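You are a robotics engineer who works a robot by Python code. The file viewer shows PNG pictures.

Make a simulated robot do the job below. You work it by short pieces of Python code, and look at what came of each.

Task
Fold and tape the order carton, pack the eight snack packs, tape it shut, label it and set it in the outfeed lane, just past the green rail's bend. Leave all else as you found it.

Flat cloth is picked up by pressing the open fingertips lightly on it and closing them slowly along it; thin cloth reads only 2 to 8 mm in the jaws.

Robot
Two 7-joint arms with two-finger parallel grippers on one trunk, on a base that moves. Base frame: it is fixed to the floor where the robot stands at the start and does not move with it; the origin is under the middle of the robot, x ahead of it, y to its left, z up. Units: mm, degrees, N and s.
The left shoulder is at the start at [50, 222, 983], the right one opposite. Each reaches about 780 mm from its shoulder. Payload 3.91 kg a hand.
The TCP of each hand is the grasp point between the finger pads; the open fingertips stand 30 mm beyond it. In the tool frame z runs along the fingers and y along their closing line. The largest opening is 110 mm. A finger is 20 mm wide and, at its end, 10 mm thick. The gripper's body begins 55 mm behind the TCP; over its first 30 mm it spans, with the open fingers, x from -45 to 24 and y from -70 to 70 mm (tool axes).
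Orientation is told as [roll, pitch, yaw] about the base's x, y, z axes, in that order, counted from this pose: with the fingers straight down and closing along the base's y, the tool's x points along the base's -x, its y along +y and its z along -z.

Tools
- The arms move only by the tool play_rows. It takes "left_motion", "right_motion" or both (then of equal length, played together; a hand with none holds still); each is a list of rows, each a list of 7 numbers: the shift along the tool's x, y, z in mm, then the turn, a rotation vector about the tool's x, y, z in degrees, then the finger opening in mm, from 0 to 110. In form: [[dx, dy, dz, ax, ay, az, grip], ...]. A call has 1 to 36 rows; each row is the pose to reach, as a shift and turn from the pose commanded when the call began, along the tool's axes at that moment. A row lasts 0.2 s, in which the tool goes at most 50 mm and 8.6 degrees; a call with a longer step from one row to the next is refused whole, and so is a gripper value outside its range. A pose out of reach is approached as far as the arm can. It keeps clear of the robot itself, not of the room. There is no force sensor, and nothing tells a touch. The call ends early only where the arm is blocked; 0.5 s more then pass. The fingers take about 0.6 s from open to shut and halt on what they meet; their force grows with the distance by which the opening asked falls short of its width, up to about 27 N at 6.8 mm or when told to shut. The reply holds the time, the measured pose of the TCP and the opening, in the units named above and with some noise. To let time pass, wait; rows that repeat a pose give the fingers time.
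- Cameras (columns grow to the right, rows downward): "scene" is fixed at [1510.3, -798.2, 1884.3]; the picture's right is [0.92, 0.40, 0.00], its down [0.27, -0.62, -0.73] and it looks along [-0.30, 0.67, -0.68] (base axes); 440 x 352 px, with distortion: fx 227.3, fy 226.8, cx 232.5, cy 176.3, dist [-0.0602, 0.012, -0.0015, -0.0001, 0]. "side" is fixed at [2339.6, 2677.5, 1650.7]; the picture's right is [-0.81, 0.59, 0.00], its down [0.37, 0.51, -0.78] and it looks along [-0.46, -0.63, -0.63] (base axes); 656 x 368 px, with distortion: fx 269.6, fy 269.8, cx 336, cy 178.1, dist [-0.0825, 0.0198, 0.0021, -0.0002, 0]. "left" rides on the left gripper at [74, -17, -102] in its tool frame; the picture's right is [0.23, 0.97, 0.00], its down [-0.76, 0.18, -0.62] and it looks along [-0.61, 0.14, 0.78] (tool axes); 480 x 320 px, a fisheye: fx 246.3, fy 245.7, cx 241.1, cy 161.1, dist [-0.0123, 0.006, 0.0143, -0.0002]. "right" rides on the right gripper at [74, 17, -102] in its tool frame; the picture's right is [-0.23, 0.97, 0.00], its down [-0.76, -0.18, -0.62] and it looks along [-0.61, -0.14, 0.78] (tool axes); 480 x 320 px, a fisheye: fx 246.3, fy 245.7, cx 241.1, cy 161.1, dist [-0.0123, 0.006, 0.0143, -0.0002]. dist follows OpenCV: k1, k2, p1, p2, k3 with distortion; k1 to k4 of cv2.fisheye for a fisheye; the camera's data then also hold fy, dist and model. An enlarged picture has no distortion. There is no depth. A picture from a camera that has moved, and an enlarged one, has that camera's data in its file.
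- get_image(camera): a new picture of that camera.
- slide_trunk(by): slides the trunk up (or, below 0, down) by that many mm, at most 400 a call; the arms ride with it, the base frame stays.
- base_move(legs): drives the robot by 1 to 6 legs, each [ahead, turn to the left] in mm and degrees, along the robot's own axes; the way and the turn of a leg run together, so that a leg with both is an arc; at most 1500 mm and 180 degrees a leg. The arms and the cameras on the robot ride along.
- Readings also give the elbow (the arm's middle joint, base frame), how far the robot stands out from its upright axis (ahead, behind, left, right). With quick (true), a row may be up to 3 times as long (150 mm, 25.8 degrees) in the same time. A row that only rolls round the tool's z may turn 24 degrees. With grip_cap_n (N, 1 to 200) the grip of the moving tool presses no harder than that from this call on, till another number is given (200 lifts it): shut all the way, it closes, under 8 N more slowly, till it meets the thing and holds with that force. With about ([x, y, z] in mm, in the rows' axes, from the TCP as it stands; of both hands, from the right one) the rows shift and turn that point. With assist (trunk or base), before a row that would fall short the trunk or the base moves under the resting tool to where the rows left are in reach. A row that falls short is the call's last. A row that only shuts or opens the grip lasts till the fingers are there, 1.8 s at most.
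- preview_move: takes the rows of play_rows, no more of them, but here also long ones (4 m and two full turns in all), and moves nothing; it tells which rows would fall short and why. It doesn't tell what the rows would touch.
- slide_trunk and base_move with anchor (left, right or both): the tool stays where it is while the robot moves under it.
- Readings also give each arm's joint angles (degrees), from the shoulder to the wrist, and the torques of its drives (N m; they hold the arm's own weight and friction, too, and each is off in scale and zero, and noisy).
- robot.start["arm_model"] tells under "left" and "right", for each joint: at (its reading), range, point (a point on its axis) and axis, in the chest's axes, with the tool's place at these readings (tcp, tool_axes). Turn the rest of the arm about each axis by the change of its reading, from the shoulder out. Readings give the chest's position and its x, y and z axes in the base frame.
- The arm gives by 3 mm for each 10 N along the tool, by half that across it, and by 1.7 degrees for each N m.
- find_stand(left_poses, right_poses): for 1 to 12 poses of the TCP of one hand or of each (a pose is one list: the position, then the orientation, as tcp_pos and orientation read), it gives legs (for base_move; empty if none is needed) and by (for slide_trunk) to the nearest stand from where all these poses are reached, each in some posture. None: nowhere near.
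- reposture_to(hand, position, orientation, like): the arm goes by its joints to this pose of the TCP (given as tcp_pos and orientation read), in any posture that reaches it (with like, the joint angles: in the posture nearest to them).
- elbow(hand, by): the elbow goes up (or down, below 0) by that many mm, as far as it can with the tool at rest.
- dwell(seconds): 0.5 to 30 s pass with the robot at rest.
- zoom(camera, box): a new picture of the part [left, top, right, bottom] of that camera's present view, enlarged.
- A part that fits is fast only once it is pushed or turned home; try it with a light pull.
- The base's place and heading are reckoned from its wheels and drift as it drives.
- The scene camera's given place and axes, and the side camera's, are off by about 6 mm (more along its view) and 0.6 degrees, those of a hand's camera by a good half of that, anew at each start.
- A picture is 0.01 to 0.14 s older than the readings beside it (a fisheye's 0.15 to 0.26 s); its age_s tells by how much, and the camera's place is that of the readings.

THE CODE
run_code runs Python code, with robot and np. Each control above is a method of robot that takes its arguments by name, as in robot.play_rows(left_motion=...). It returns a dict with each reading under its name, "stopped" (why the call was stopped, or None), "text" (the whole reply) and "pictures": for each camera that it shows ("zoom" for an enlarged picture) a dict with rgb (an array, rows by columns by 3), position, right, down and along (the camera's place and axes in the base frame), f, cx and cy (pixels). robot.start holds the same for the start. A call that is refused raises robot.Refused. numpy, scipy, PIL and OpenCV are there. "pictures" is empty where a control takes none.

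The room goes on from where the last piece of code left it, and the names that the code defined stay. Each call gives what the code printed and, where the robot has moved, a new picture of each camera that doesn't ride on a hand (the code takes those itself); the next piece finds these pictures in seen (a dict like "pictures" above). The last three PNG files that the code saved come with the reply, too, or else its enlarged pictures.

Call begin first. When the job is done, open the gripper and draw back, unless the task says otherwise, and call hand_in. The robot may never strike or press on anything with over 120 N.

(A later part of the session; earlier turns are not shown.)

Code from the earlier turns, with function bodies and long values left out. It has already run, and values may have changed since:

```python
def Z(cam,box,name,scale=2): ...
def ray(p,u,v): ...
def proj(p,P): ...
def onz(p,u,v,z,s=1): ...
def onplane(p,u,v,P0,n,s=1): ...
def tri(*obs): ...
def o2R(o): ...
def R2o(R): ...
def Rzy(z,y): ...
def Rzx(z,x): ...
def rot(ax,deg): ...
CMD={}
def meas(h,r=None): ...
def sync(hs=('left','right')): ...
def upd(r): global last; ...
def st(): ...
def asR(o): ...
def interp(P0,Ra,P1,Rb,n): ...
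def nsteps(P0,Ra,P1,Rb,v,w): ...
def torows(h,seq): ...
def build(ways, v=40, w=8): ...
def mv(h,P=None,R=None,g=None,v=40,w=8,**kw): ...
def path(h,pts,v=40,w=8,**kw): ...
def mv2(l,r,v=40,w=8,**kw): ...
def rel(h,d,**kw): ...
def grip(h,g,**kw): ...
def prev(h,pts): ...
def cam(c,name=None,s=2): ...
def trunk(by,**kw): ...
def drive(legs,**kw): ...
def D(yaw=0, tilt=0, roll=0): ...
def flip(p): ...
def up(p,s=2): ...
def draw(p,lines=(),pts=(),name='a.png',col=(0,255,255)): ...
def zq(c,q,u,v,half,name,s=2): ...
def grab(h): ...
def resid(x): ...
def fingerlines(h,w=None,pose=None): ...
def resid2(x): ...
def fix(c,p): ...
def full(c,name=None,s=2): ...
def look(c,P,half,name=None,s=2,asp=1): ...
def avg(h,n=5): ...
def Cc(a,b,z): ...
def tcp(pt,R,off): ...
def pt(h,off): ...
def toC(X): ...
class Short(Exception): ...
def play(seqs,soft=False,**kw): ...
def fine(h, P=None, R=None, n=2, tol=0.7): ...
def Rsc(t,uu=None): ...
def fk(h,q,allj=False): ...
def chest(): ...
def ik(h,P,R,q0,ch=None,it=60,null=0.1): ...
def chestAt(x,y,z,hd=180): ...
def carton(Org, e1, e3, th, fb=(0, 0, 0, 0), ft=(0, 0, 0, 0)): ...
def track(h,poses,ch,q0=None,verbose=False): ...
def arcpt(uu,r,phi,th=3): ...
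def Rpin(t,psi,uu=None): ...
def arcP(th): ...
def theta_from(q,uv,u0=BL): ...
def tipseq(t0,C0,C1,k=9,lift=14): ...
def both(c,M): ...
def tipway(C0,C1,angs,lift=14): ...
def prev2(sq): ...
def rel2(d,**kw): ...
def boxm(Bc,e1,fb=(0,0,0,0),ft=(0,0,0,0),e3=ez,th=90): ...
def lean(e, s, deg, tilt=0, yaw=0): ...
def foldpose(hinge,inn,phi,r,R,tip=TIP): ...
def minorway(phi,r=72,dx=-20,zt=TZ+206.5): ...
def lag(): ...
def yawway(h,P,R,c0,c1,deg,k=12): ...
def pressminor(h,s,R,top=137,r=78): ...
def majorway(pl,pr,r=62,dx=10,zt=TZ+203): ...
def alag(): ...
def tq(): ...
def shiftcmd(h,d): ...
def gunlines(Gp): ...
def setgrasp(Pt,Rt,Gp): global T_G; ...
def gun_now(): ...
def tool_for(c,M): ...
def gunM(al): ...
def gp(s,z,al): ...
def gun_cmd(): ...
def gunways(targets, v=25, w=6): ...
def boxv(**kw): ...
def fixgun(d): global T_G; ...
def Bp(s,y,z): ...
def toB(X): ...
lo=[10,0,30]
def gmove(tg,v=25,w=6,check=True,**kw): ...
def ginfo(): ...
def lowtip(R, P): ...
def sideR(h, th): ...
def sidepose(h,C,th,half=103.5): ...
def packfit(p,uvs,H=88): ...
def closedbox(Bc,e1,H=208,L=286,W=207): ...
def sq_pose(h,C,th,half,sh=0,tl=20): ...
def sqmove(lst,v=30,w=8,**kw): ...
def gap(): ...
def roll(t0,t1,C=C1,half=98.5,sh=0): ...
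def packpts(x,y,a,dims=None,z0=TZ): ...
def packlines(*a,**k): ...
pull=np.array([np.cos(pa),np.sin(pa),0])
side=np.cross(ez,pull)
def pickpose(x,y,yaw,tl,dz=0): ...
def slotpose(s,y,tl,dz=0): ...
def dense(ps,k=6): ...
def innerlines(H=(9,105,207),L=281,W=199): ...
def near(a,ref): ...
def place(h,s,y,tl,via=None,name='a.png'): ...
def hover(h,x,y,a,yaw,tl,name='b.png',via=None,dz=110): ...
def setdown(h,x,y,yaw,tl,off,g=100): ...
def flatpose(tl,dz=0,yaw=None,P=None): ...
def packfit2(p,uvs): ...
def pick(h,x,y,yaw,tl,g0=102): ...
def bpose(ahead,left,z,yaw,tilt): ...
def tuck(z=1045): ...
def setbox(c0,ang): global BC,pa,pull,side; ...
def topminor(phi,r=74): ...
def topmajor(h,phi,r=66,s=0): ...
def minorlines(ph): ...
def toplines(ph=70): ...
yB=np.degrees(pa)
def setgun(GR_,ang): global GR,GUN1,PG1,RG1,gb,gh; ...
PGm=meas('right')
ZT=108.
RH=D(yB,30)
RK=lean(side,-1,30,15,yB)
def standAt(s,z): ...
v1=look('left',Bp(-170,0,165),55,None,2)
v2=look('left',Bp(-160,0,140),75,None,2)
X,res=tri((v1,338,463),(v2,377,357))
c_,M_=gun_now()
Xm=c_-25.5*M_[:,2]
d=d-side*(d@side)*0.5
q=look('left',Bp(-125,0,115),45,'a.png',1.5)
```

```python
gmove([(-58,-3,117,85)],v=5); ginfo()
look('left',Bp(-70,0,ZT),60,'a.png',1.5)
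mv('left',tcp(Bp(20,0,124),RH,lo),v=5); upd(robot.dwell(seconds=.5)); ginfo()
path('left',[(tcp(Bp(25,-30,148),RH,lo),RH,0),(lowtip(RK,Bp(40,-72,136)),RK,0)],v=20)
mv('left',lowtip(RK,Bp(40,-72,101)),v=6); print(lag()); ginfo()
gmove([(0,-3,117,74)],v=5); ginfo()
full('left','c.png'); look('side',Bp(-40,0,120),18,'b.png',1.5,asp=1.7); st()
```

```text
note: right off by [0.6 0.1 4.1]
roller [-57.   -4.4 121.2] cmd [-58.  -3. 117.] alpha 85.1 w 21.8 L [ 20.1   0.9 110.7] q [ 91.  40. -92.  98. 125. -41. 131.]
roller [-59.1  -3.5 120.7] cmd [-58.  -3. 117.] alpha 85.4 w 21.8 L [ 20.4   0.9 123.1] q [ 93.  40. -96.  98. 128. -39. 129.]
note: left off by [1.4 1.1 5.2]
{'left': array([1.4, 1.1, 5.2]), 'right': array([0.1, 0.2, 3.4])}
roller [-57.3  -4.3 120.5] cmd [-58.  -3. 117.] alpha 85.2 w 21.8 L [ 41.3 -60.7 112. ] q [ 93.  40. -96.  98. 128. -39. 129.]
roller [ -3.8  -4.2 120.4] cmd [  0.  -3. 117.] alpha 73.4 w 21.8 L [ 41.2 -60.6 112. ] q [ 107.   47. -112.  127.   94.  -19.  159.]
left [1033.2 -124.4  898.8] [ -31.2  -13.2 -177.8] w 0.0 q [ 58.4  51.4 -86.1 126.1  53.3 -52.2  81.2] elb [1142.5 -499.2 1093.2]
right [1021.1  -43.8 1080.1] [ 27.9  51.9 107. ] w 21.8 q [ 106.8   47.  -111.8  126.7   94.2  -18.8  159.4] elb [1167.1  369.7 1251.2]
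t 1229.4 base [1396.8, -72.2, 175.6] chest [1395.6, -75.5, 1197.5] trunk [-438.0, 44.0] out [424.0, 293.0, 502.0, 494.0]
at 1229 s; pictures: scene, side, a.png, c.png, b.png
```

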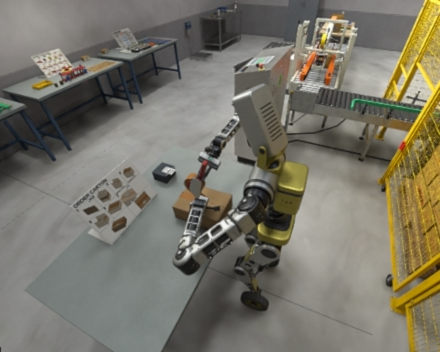

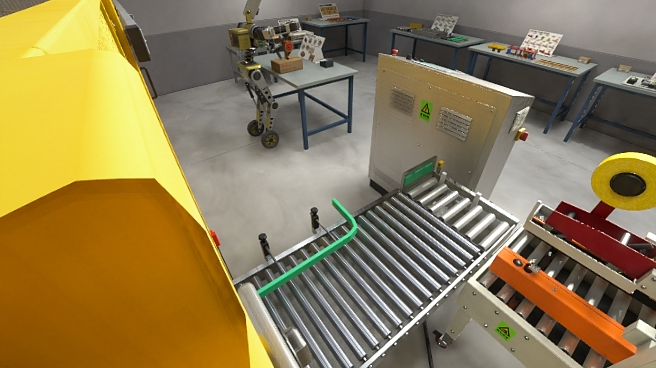

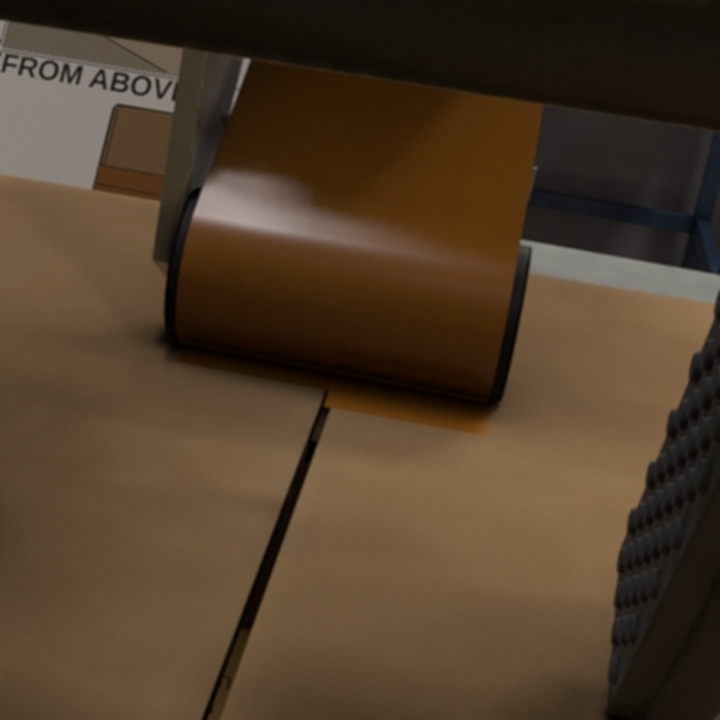

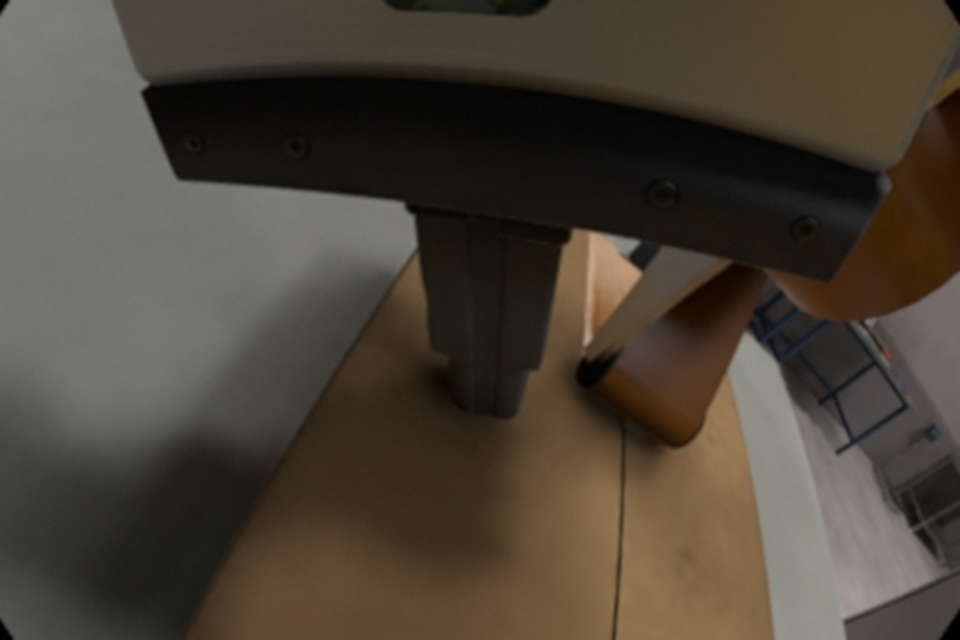

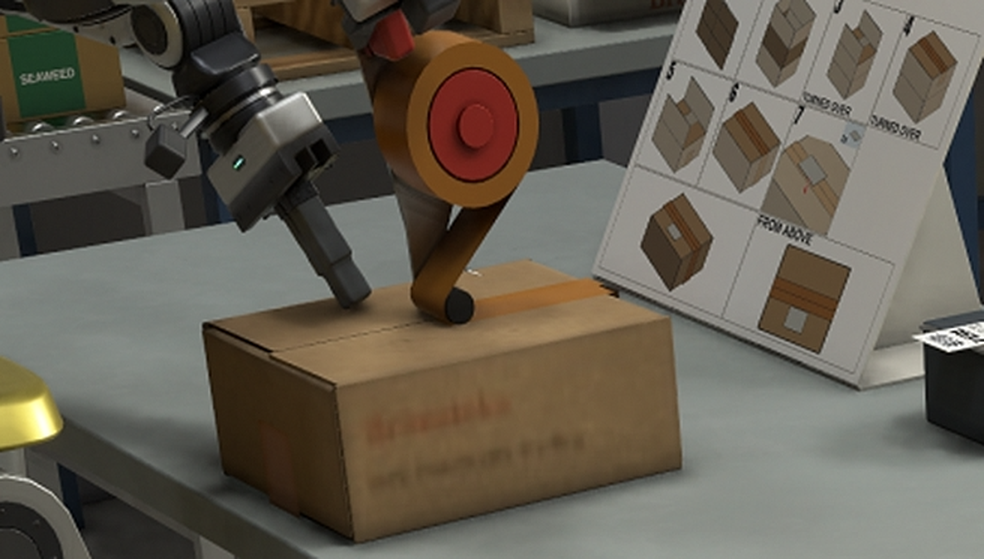

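```python
r=upd(robot.base_move(legs=[[-150,0]],anchor='both')); print(r['stopped'],r['robot x, y, heading']); print(lag()); ginfo()
gmove([(25,-3,117,66)],v=5,w=3); ginfo(); print(alag())
r=upd(robot.base_move(legs=[[-135,0]],anchor='both')); print(r['stopped'],r['robot x, y, heading']); print(lag()); ginfo()
pL=full('left'); draw(pL,gunlines(gun_now())+[[Bp(-140,0,109),Bp(140,0,109)],[Bp(-140,-103,107),Bp(140,-103,107)],[Bp(-140,103,107),Bp(140,103,107)]],name='c.png'); look('side',Bp(0,0,130),20,'b.png',1.5,asp=1.7); st()
```

```text
None [1548.9, -88.1, 175.8]
{'left': array([1.1, 1.7, 5.9]), 'right': array([2.3, 1.2, 3.6])}
roller [  0.9  -3.  120.8] cmd [  0.  -3. 117.] alpha 73.7 w 21.8 L [ 40.7 -60.2 112.7] q [ 90.  36. -92.  89. 124. -38. 119.]
roller [ 24.3  -1.9 120.5] cmd [ 25.  -3. 117.] alpha 65.7 w 21.8 L [ 40.3 -58.9 113.7] q [  95.   42. -101.  107.  108.  -24.  132.]
{'left': array([ 0.4,  0.9, -0.5]), 'right': array([-0. ,  0.3, -0.5])}
None [1683.9, -93.9, 175.4]
{'left': array([1.2, 4.7, 6.5]), 'right': array([4.3, 3.6, 2.8])}
roller [ 26.9   0.8 120.3] cmd [ 25.  -3. 117.] alpha 65.4 w 21.8 L [ 40.5 -57.1 113.3] q [ 84.  25. -83.  66. 124. -44. 102.]
left [1033.1 -120.9  900.1] [ -31.3  -13.9 -178.1] w 0.0 q [ 71.5  12.9 -76.2  37.9  95.8 -55.9  17.7] elb [1335.1 -335.5 1109.7]
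right [1079.5  -44.7 1074.8] [ 39.   48.3 115.1] w 21.8 q [ 83.8  24.8 -83.4  65.6 123.7 -44.4 101.6] elb [1388.5  257.5 1170.4]
t 1237.9 base [1683.9, -93.9, 175.4] chest [1683.8, -95.6, 1195.4] trunk [-438.0, 45.0] out [675.0, 293.0, 336.0, 395.0]
at 1238 s; pictures: scene, side, c.png, b.png
```

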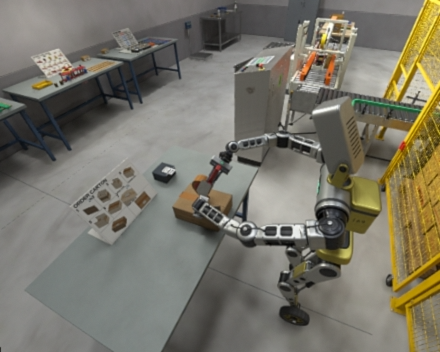

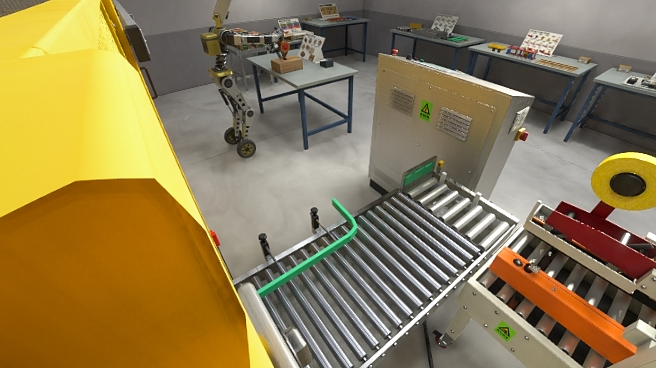

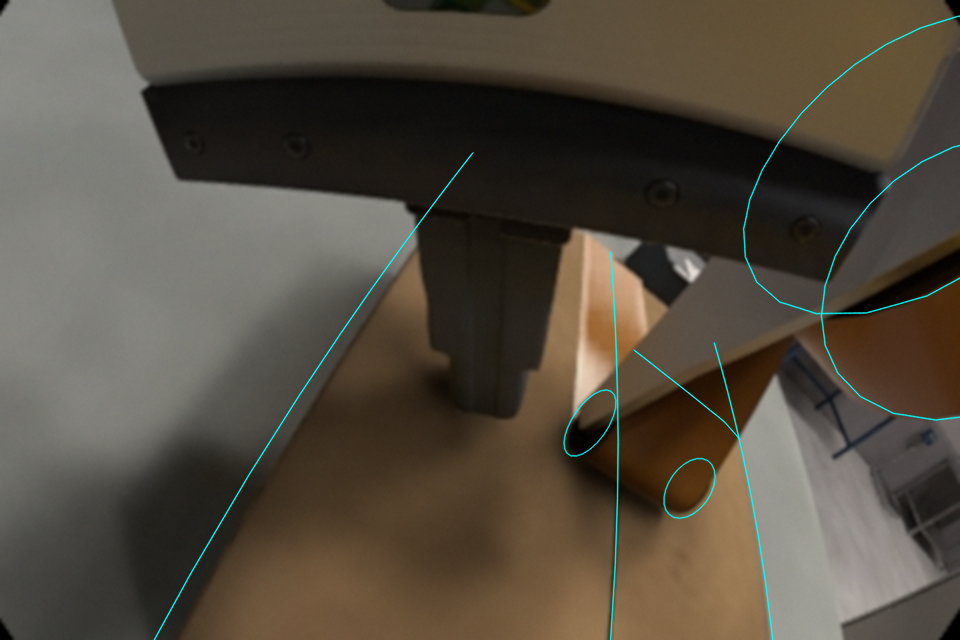

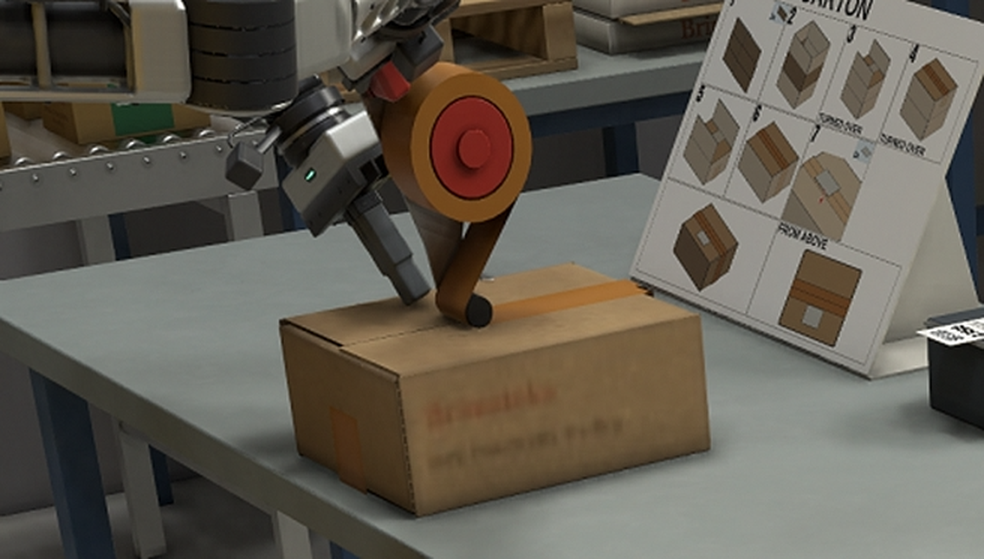

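```python
z0=meas('left')[0][2]; rel('left',[0,0,9],v=4); upd(robot.dwell(seconds=.5)); print('left rose',meas('left')[0][2]-z0); sync(['left'])
mv('left',lowtip(RK,Bp(42,-72,112)),RK,v=4); mv('left',lowtip(RK,Bp(42,-72,101)),v=4); print(lag())
z0=meas('right')[0][2]; rel('right',[0,0,6],v=3); upd(robot.dwell(seconds=.5)); print('right rose',meas('right')[0][2]-z0); sync(['right']); ginfo()
gmove([(23,-3,123,65)],v=3); gmove([(23,-3,117,65)],v=3); ginfo()
gmove([(60,-3,117,53),(95,-3,116.5,38)],v=4,w=2.5); ginfo(); print(alag())
gmove([(128,-3,116,22)],v=4,w=2.5); ginfo(); print(alag())
pL=full('left'); draw(pL,gunlines(gun_now())+[[Bp(-140,0,109),Bp(140,0,109)]],name='c.png'); look('side',Bp(80,0,120),16,'b.png',1.5,asp=1.7); st()
```

```text
note: left off by [-0.5  5.6  7.1]
left rose 9.699999999999932
note: left off by [ 1.3 -1.2  4.6]
{'left': array([ 1.3, -1.2,  4.6]), 'right': array([3.5, 3.4, 2.9])}
note: right off by [2.9 5.  1.4]
right rose 4.7999999999999545
roller [ 26.9   1.4 124.9] cmd [ 26.9   1.4 124.9] alpha 65.8 w 21.8 L [ 43.  -63.1 111.3] q [ 84.  25. -83.  66. 124. -45. 102.]
roller [ 21.8  -5.8 120.6] cmd [ 23.  -3. 117.] alpha 64.5 w 21.8 L [ 43.  -63.  111.4] q [ 83.  24. -83.  65. 123. -44. 101.]
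roller [ 91.9  -3.8 119.7] cmd [ 95.   -3.  116.5] alpha 37.0 w 21.8 L [ 42.9 -62.9 111.4] q [ 65.  44. -82. 116.  42. -22. 152.]
{'left': array([0.1, 0.5, 0.1]), 'right': array([0.2, 1. , 0.1])}
roller [126.5  -3.  118.8] cmd [128.  -3. 116.] alpha 20.8 w 21.8 L [ 42.9 -62.9 111.4] q [ 29.  44. -64. 126.   7. -23. 146.]
{'left': array([0.1, 0.5, 0.1]), 'right': array([ 0.3,  1.2, -0.3])}
left [1034.9 -126.8  898.2] [ -31.   -13.4 -177.4] w 0.0 q [ 70.9  14.  -75.9  39.3  95.  -56.1  18.9] elb [1333.3 -346.1 1104.9]
right [1299.8  -70.   981.2] [ 77.8  16.8 137.6] w 21.8 q [ 29.4  43.7 -64.1 126.1   7.3 -22.6 145.6] elb [1551.1  329.3 1002.1]
t 1250.7 base [1683.9, -93.9, 175.4] chest [1685.8, -95.7, 1196.9] trunk [-438.0, 45.0] out [672.0, 293.0, 342.0, 483.0]
at 1251 s; pictures: scene, side, c.png, b.png
```

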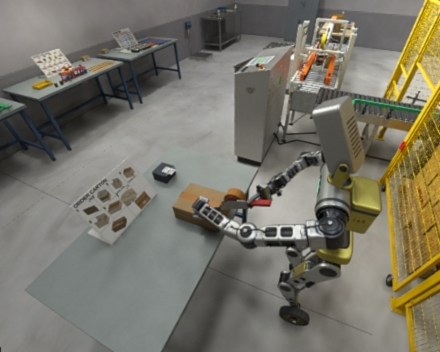

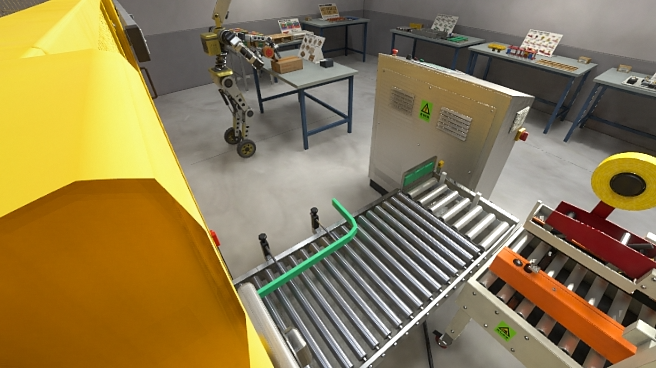

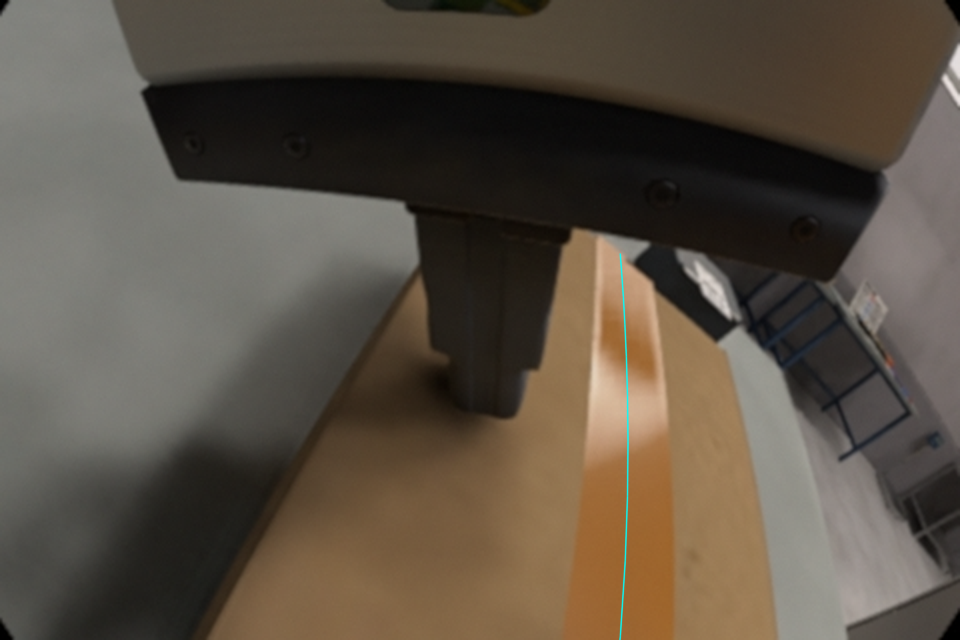

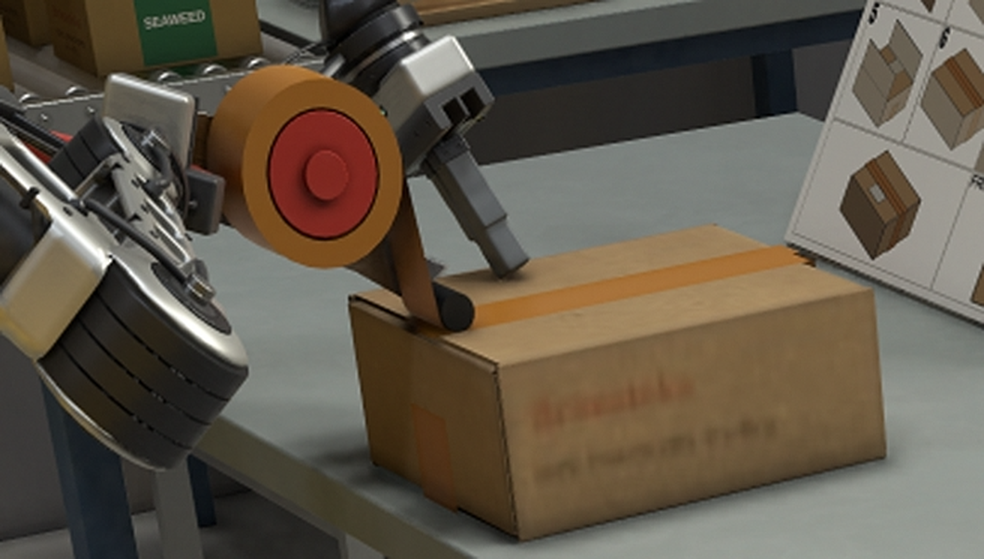

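```python
for al in (15,22,30):
    w,o=track('right',dense([tool_for(Bp(s,-3,z),gunM(a_)) for s,z,a_ in[(128,118,22),(154,105,al),(154,52,al)]],5),chest()); print(al,w,np.round(o[5]),np.round(o[-1]))
for s,z in [(137,116),(143,115),(148,112.5),(151,108),(152,102)]:
    gmove([(s,-3,z,22)],v=3,w=2); upd(robot.dwell(seconds=.5)); ginfo()
    if toB(gun_now()[0])[0]-s>5: break
look('side',Bp(120,0,100),12,'b.png',1.5,asp=1.7); look('scene',Bp(140,0,100),20,'c.png',2,asp=1.25)
```

```text
15 [ 0.  17.4] [  1.  34. -45. 126.  27. -19. 100.] [  0.  34. -48. 117.  34.  -8.  90.]
22 [ 0. 15.] [  5.  32. -41. 129.  33. -30. 104.] [  1.  32. -42. 121.  40. -21.  91.]
30 [ 0.  14.2] [ 10.  29. -38. 130.  40. -42. 109.] [  3.  27. -36. 123.  45. -36.  94.]
roller [135.1  -2.6 119.1] cmd [137.  -3. 116.] alpha 20.9 w 21.8 L [ 42.8 -62.9 111.4] q [ 28.  44. -64. 128.   6. -23. 146.]
roller [141.8  -3.  119.4] cmd [143.  -3. 115.] alpha 20.7 w 21.8 L [ 42.8 -62.9 111.4] q [ 26.  44. -63. 129.   5. -24. 145.]
roller [152.9  -2.5 111.4] cmd [148.   -3.  112.5] alpha 22.3 w 21.8 L [ 42.8 -62.9 111.6] q [ 25.  44. -63. 130.   5. -25. 146.]
roller [153.1  -3.3 110.4] cmd [151.  -3. 108.] alpha 21.3 w 21.8 L [ 42.7 -62.8 111.6] q [ 24.  44. -63. 129.   4. -24. 145.]
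note: right off by [ 4.7 -0.2  3.2]
roller [153.4  -2.6 110.4] cmd [152.  -3. 102.] alpha 20.2 w 21.8 L [ 42.7 -62.8 111.7] q [ 22.  44. -62. 129.   2. -23. 145.]
at 1258 s; pictures: scene, side, b.png, c.png
```

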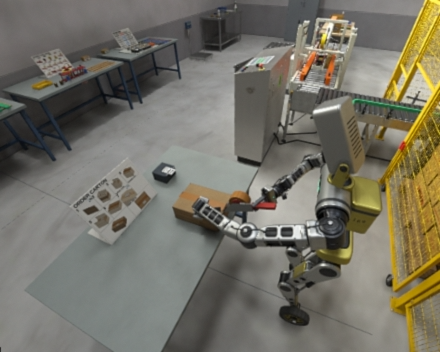

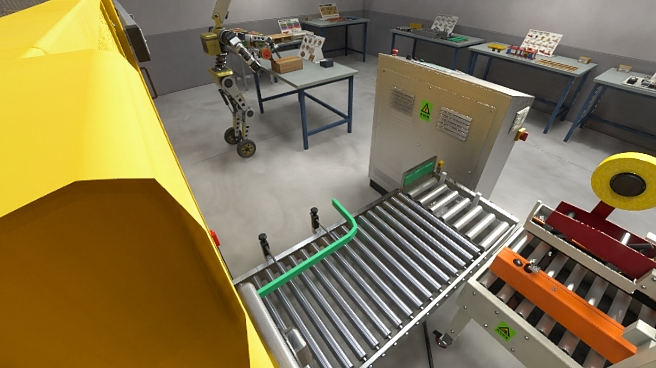

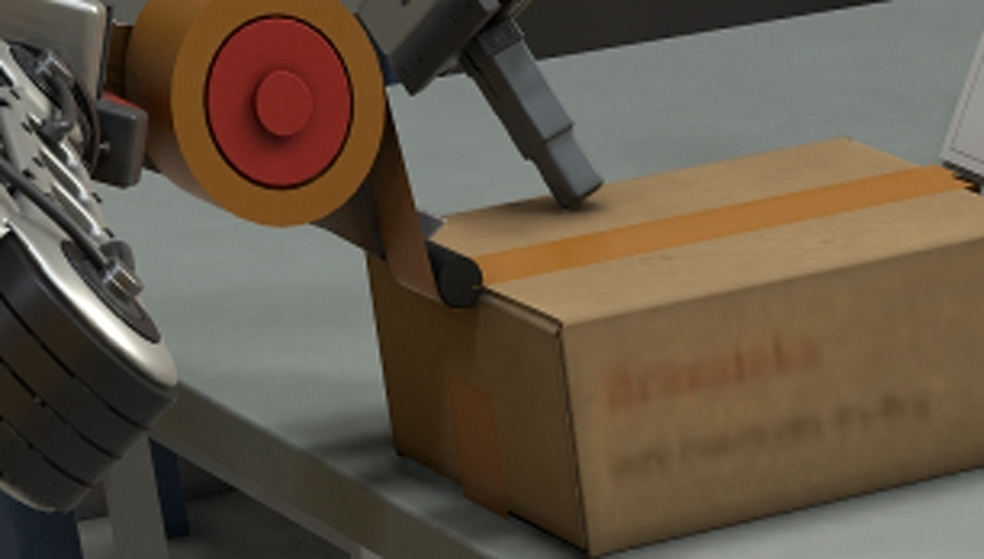

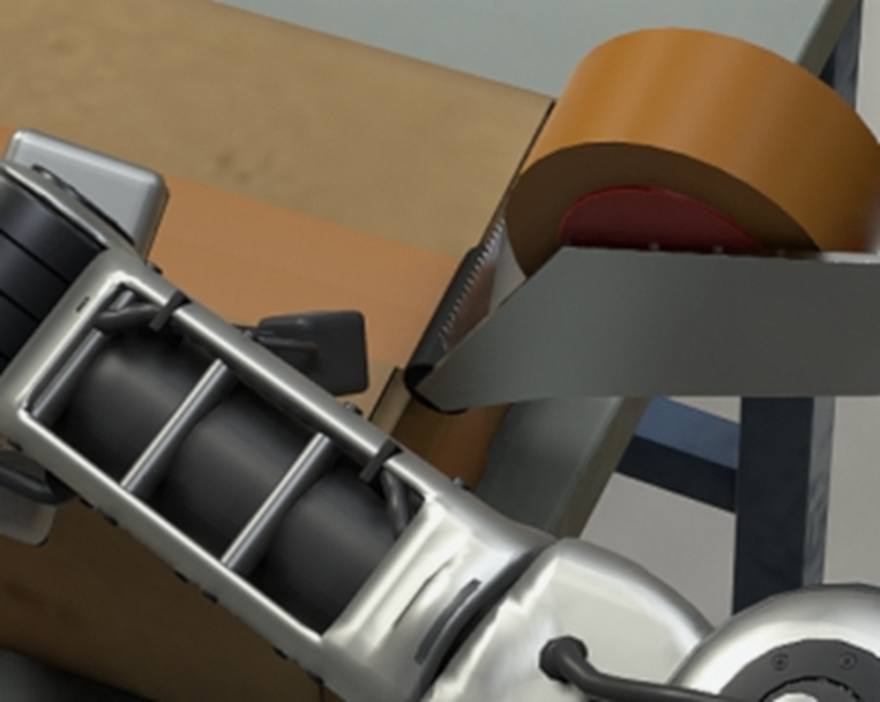

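```python
for s,z in [(155,103),(155.5,96),(155,85),(155,72),(155,58)]:
    gmove([(s,-3,z,22)],v=3,w=2); upd(robot.dwell(seconds=.5)); ginfo(); print(alag()['right'],lag()['right'])
    if np.linalg.norm(toB(gun_now()[0])-[s,-3,z])>9.5: break
look('side',Bp(130,0,85),12,'b.png',1.5,asp=1.7); look('scene',Bp(140,0,80),20,'c.png',2,asp=1.25)
```

```text
note: right off by [-1.6 -1.4 -4.2]
roller [156.8  -2.6  98.7] cmd [155.  -3. 103.] alpha 22.8 w 21.8 L [ 42.6 -62.8 111.4] q [ 23.  44. -63. 129.   4. -24. 145.]
[ 0.  -0.8 -0.3] [ 0.3 -0.6 -1.9]
roller [156.7  -3.7  92.8] cmd [155.5  -3.   96. ] alpha 22.4 w 21.8 L [ 42.6 -62.8 111.4] q [ 22.  44. -63. 128.   3. -22. 145.]
[ 0.1 -0.4 -0.1] [ 0.3 -1.3 -1.9]
roller [156.5  -4.6  81.3] cmd [155.  -3.  85.] alpha 22.7 w 21.8 L [ 42.6 -62.7 111.4] q [ 20.  43. -62. 126.   2. -21. 145.]
[ 0.1 -0.7 -0.2] [-0.  -2.4 -1.6]
roller [155.6  -3.1  68.1] cmd [155.  -3.  72.] alpha 22.6 w 21.8 L [ 42.5 -62.7 111.4] q [ 18.  42. -62. 124.   1. -18. 144.]
[-0.  -0.6 -0.1] [-0.5 -0.5 -2.1]
roller [155.7  -1.9  55.8] cmd [155.  -3.  58.] alpha 22.6 w 21.8 L [ 42.5 -62.7 111.4] q [ 17.  42. -62. 122.   0. -16. 143.]
[ 0.1 -0.6 -0.2] [-0.3  0.3 -0.5]
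at 1266 s; pictures: scene, side, b.png, c.png
```

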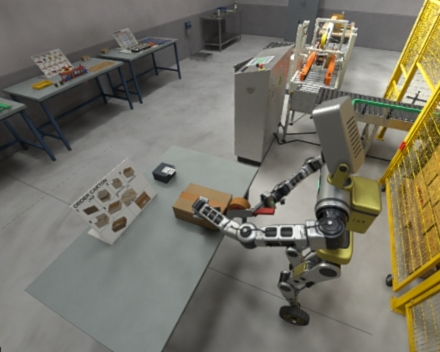

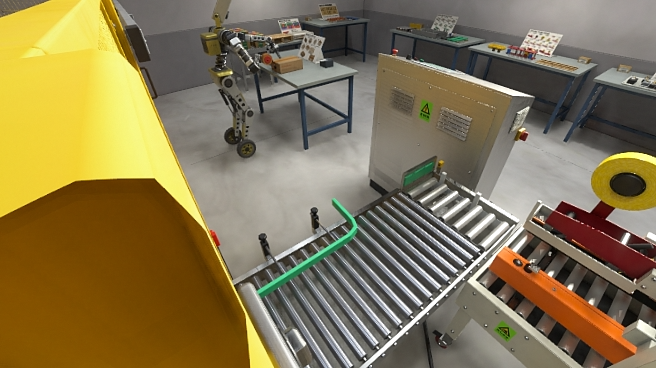

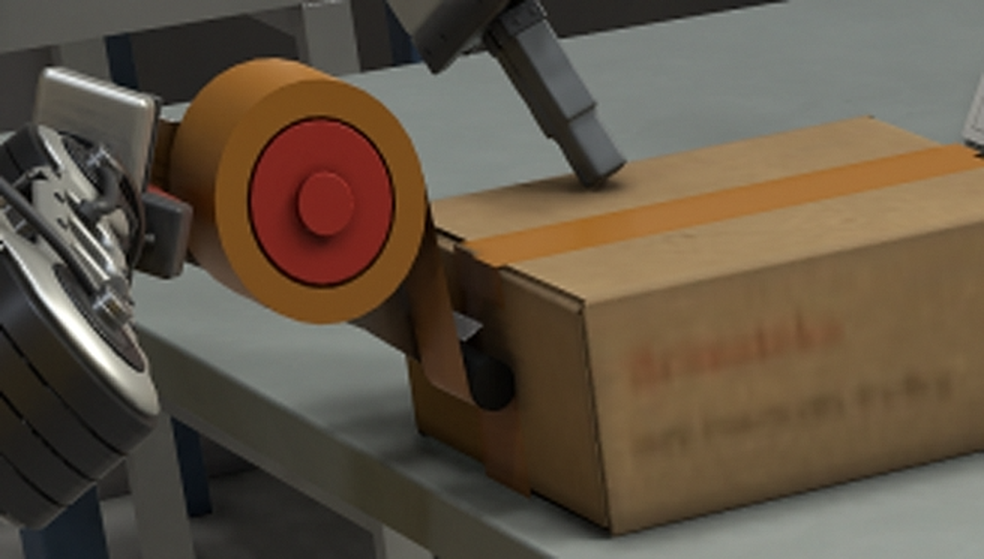

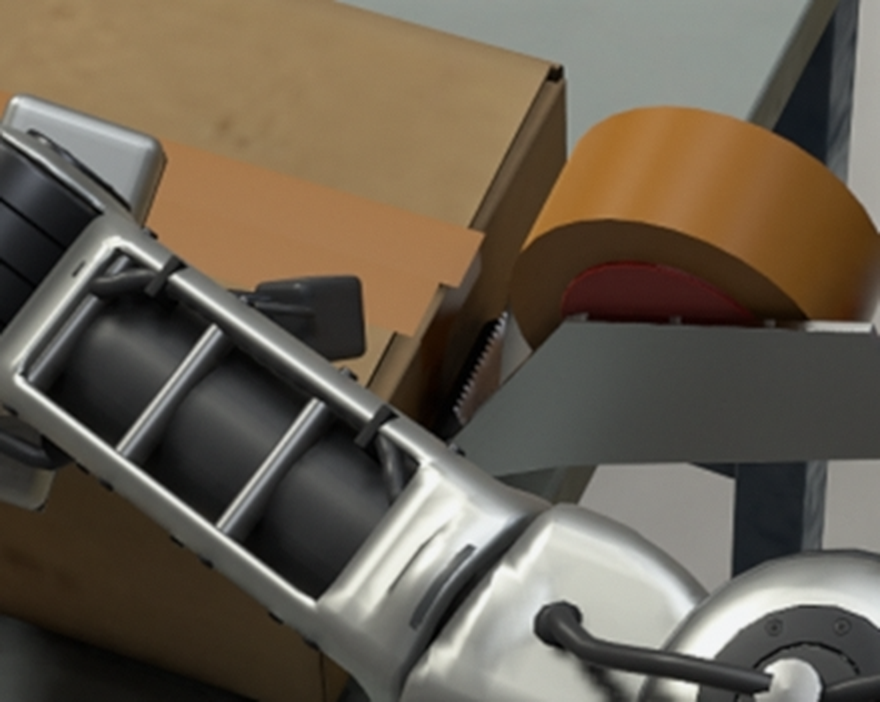

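```python
gmove([(165,-3,55,24),(190,-3,52,28)],v=5,w=2); ginfo()
look('side',Bp(150,0,75),8,'b.png',1.5,asp=1.7); look('scene',Bp(150,0,70),18,'c.png',2,asp=1.25)
```

```text
roller [189.7  -4.3  53.9] cmd [190.  -3.  52.] alpha 27.5 w 21.8 L [ 43.6 -62.4 112.6] q [ 18.  44. -63. 128.   3. -22. 146.]
at 1269 s; pictures: scene, side, b.png, c.png
```

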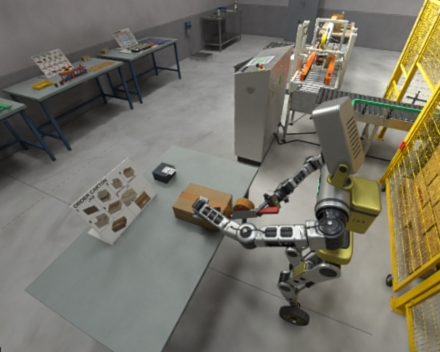

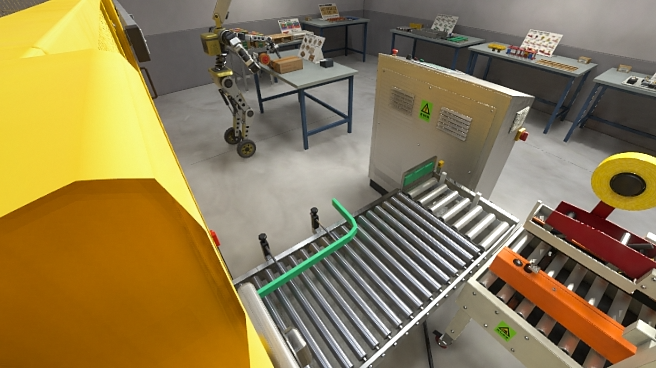

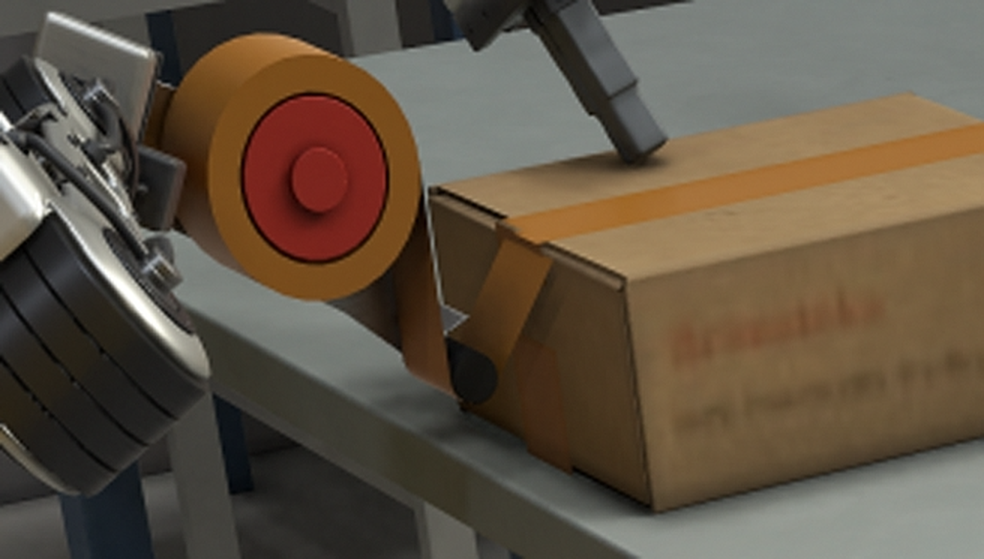

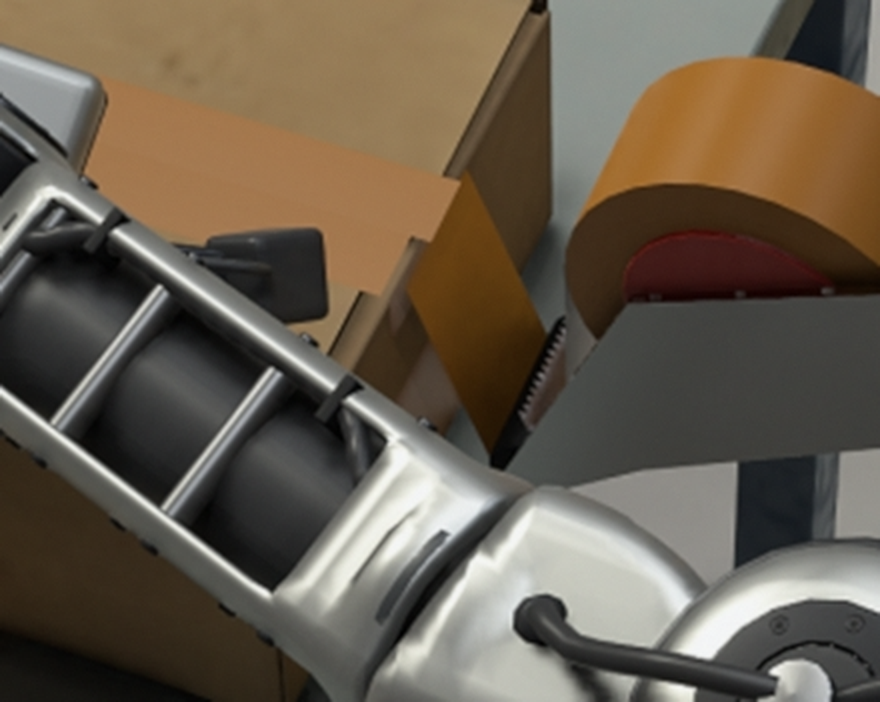

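```python
gmove([(168,-3,90,22),(157,-3,96,20)],v=6,w=2); ginfo()
for s,z in [(152.5,96),(152,85),(152,72),(152,58)]:
    gmove([(s,-3,z,20)],v=3,w=2); upd(robot.dwell(seconds=.5)); ginfo(); print(alag()['right'],lag()['right'])
    if abs(alag()['right'][1])>2.6: break
s_,y_,z_=toB(gun_now()[0])
gmove([(163,-3,z_,22),(188,-3,z_-2,26)],v=5,w=2); ginfo()
look('side',Bp(150,0,75),8,'b.png',1.5,asp=1.7); look('scene',Bp(150,0,70),18,'c.png',2,asp=1.25)
```

```text
roller [157.7  -3.9  95.5] cmd [157.  -3.  96.] alpha 20.0 w 21.8 L [ 43.6 -62.3 112.6] q [ 18.  43. -61. 128.   0. -20. 143.]
roller [155.9  -4.6  94.3] cmd [152.5  -3.   96. ] alpha 20.6 w 21.8 L [ 43.2 -62.2 112.7] q [ 19.  43. -62. 127.   2. -20. 143.]
[-0.2 -0.6  0.2] [ 2.3 -1.1  0.1]
roller [156.3  -6.1  83.3] cmd [152.  -3.  85.] alpha 20.6 w 21.8 L [ 43.1 -62.2 112.7] q [ 19.  43. -63. 126.  -2. -19. 146.]
[-0.2 -0.6  0.3] [ 3.1 -2.3  0.1]
roller [154.9  -5.   69. ] cmd [152.  -3.  72.] alpha 20.7 w 21.8 L [ 42.9 -62.1 112.7] q [ 18.  42. -62. 123.  -2. -16. 145.]
[-0.2 -0.7  0.3] [ 1.5 -1.  -0.8]
roller [154.8  -5.8  54.4] cmd [152.  -3.  58.] alpha 20.9 w 21.8 L [ 43.2 -62.3 111.4] q [ 16.  42. -62. 121.  -3. -14. 144.]
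[-0.3 -0.9  0.2] [ 1.1 -1.9 -0.9]
roller [186.   -4.4  54.8] cmd [188.   -3.   52.4] alpha 25.5 w 21.8 L [ 43.3 -62.3 111.4] q [ 15.  43. -62. 127.  -0. -21. 145.]
at 1280 s; pictures: scene, side, b.png, c.png
```

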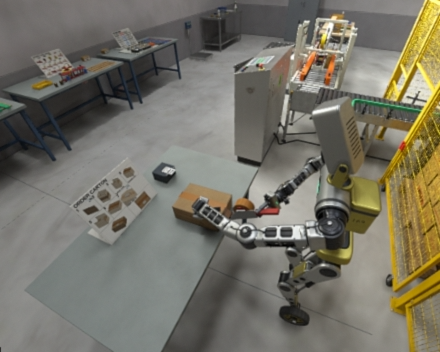

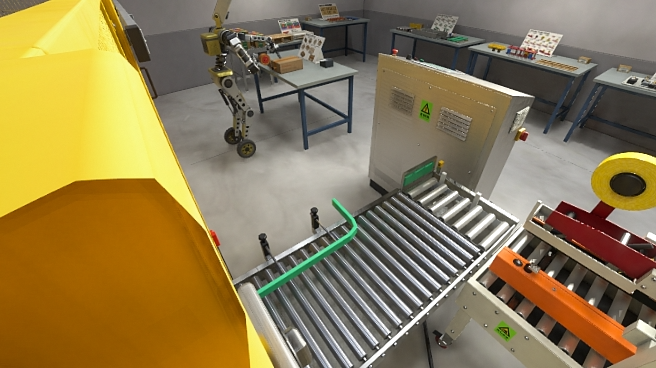

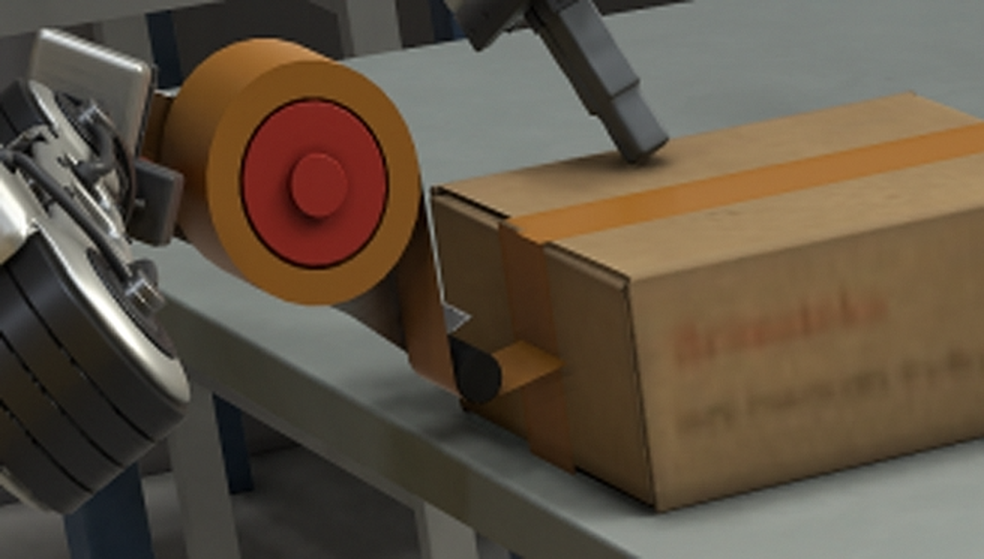

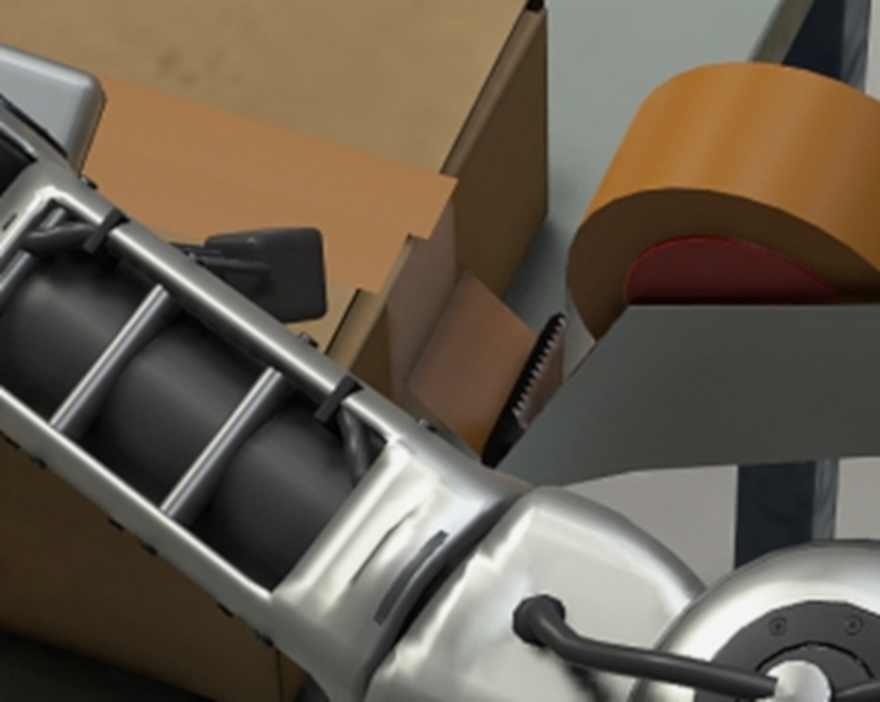

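```python
w,o=track('right',dense([tool_for(Bp(s,y,z),gunM(a_)) for s,y,z,a_ in[(188,-3,52,26),(225,-3,30,30),(255,0,0,32)]],5),chest()); print(w,np.round(o[-1]))
gmove([(225,-3,30,30),(255,0,0,32)],v=8,w=2); ginfo()
look('side',Bp(180,0,70),12,'b.png',1.5,asp=1.7); look('scene',Bp(170,0,60),25,'c.png',2,asp=1.25)
```

```text
[ 0.  13.9] [-15.  32. -40. 129.  33. -25.  96.]
roller [254.2  -1.6   1.9] cmd [255.   0.   0.] alpha 31.5 w 21.8 L [ 43.3 -62.2 111.4] q [  4.  44. -62. 129.  -8. -20. 149.]
at 1283 s; pictures: scene, side, b.png, c.png
```

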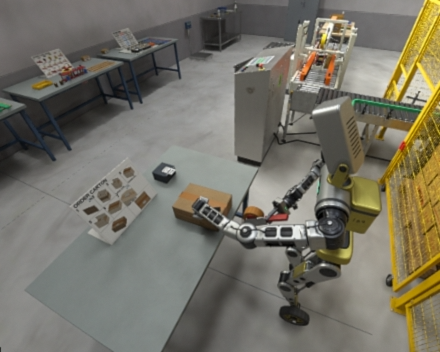

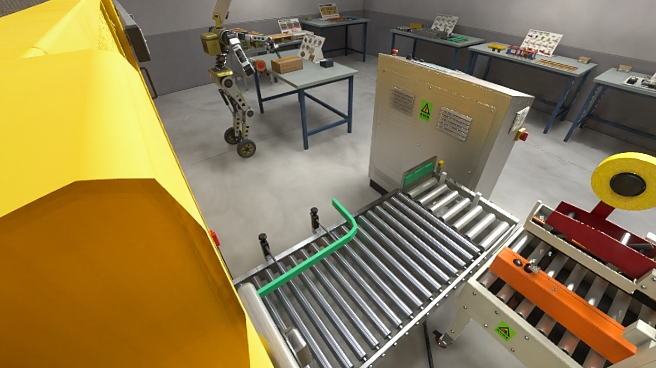

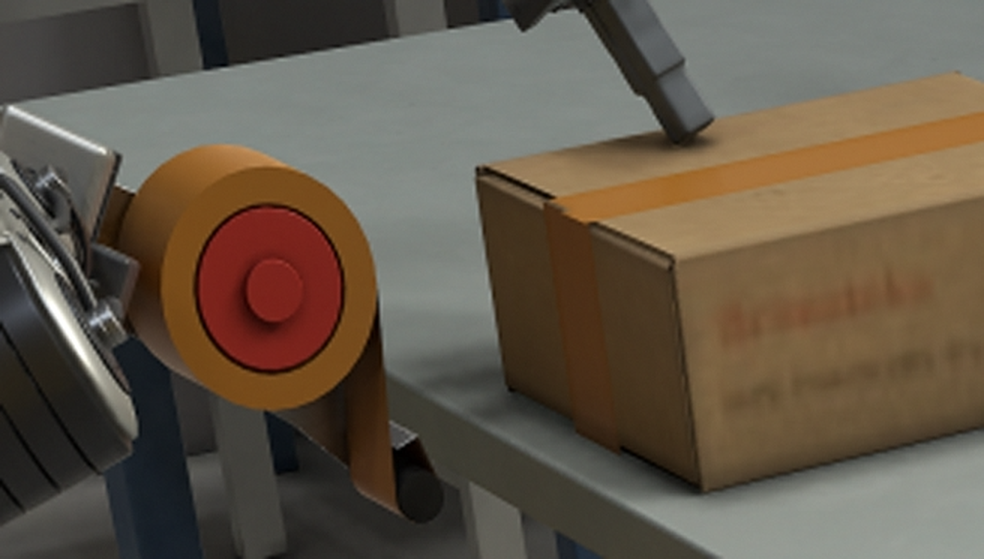

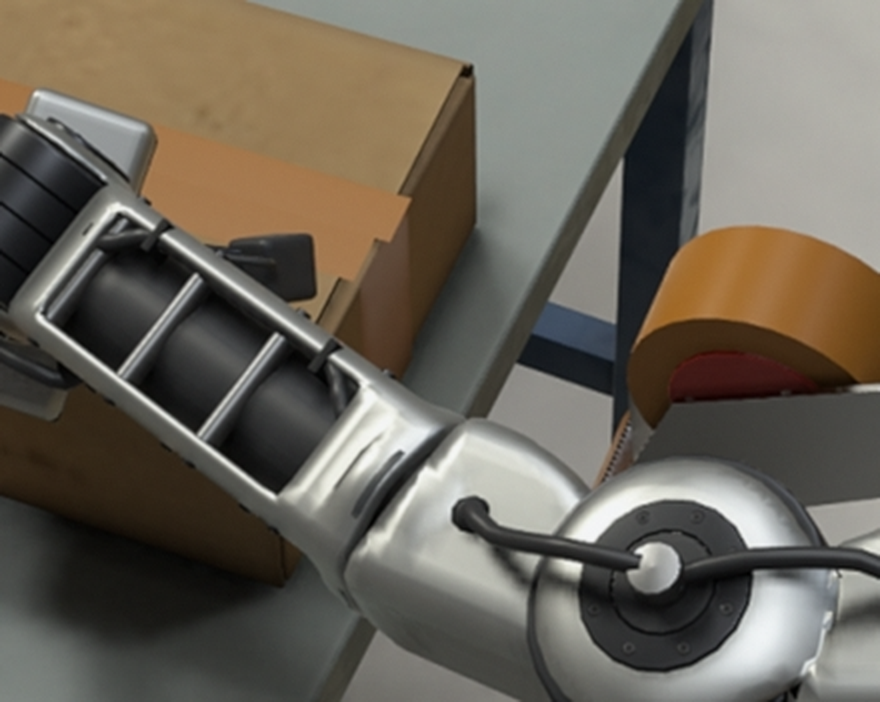

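```python
path('left',[(lowtip(RK,Bp(42,-80,150)),RK,0),(Bp(130,-230,290),D(yB-20,25),0)],v=25)
gmove([(200,0,70,30),(165,40,190,32)],v=20,w=3); ginfo()
gmove([(120,330,190,30)],v=30,w=6); ginfo()
mv('right',PGm[0]+pull*285+[0,0,170],PGm[1],v=35); st()
drive([[285,0]])
mv('left',Bp(-100,-230,230),D(yB-60,10),100)
ps=[(Bp(-205,-150,150),D(yB-125,12))]
w,o=track('left',dense([CMD['left']]+ps),chest()); print(w,np.round(o[-1]))
if w[0]<1: path('left',ps)
upd(robot.dwell(seconds=.5)); full('left','a.png'); look('left',Bp(-143,0,55),55,'b.png',1.6); st()
```

```text
note: left off by [ 3.7 -1.2  0.7]
roller [164.3  39.2 189.6] cmd [165.  40. 190.] alpha 31.7 w 21.8 L [ 130.2 -229.7  259.1] q [ 48.  57. -60. 141.  40. -34. 148.]
roller [121.3 327.9 189.1] cmd [120. 330. 190.] alpha 29.9 w 21.8 L [ 129.5 -230.3  258.4] q [  88.   98. -100.  109.  165.  -45.   25.]
left [1112.5 -287.1 1049.4] [  0.1 -25.4 154.9] w 0.0 q [ 88.   51.1 -82.5  93.5  79.3 -72.6  22.8] elb [1397.  -516.2 1191.2]
right [1233.8  321.5  964.9] [   0.2  -35.5 -176.1] w 21.8 q [ 84.9  80.5 -99.  108.4  68.5 -44.4  28.2] elb [1606.3  422.1 1187.3]
t 1294.6 base [1683.9, -93.9, 175.4] chest [1683.7, -95.8, 1195.7] trunk [-438.0, 45.0] out [577.0, 293.0, 507.0, 573.0]
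[1396.9, -73.3, 175.1]
[ 0.  13.8] [  79.    4.  -84.   16.   93.  -86. -115.]
left [ 783.6 -175.9  911.1] [  0.  -11.9  49.7] w 100.1 q [  79.4    5.4  -84.3   18.    93.4  -86.1 -113.9] elb [1035.  -272.  1139.7]
right [950.4 345.7 965.1] [   0.2  -35.4 -176.2] w 21.8 q [ 84.9  80.6 -99.  108.6  68.4 -44.4  28.3] elb [1325.7  448.  1184.8]
t 1301.4 base [1396.4, -73.3, 175.1] chest [1397.0, -73.2, 1196.1] trunk [-438.0, 45.0] out [674.0, 293.0, 293.0, 573.0]
at 1301 s; pictures: scene, side, a.png, b.png
```

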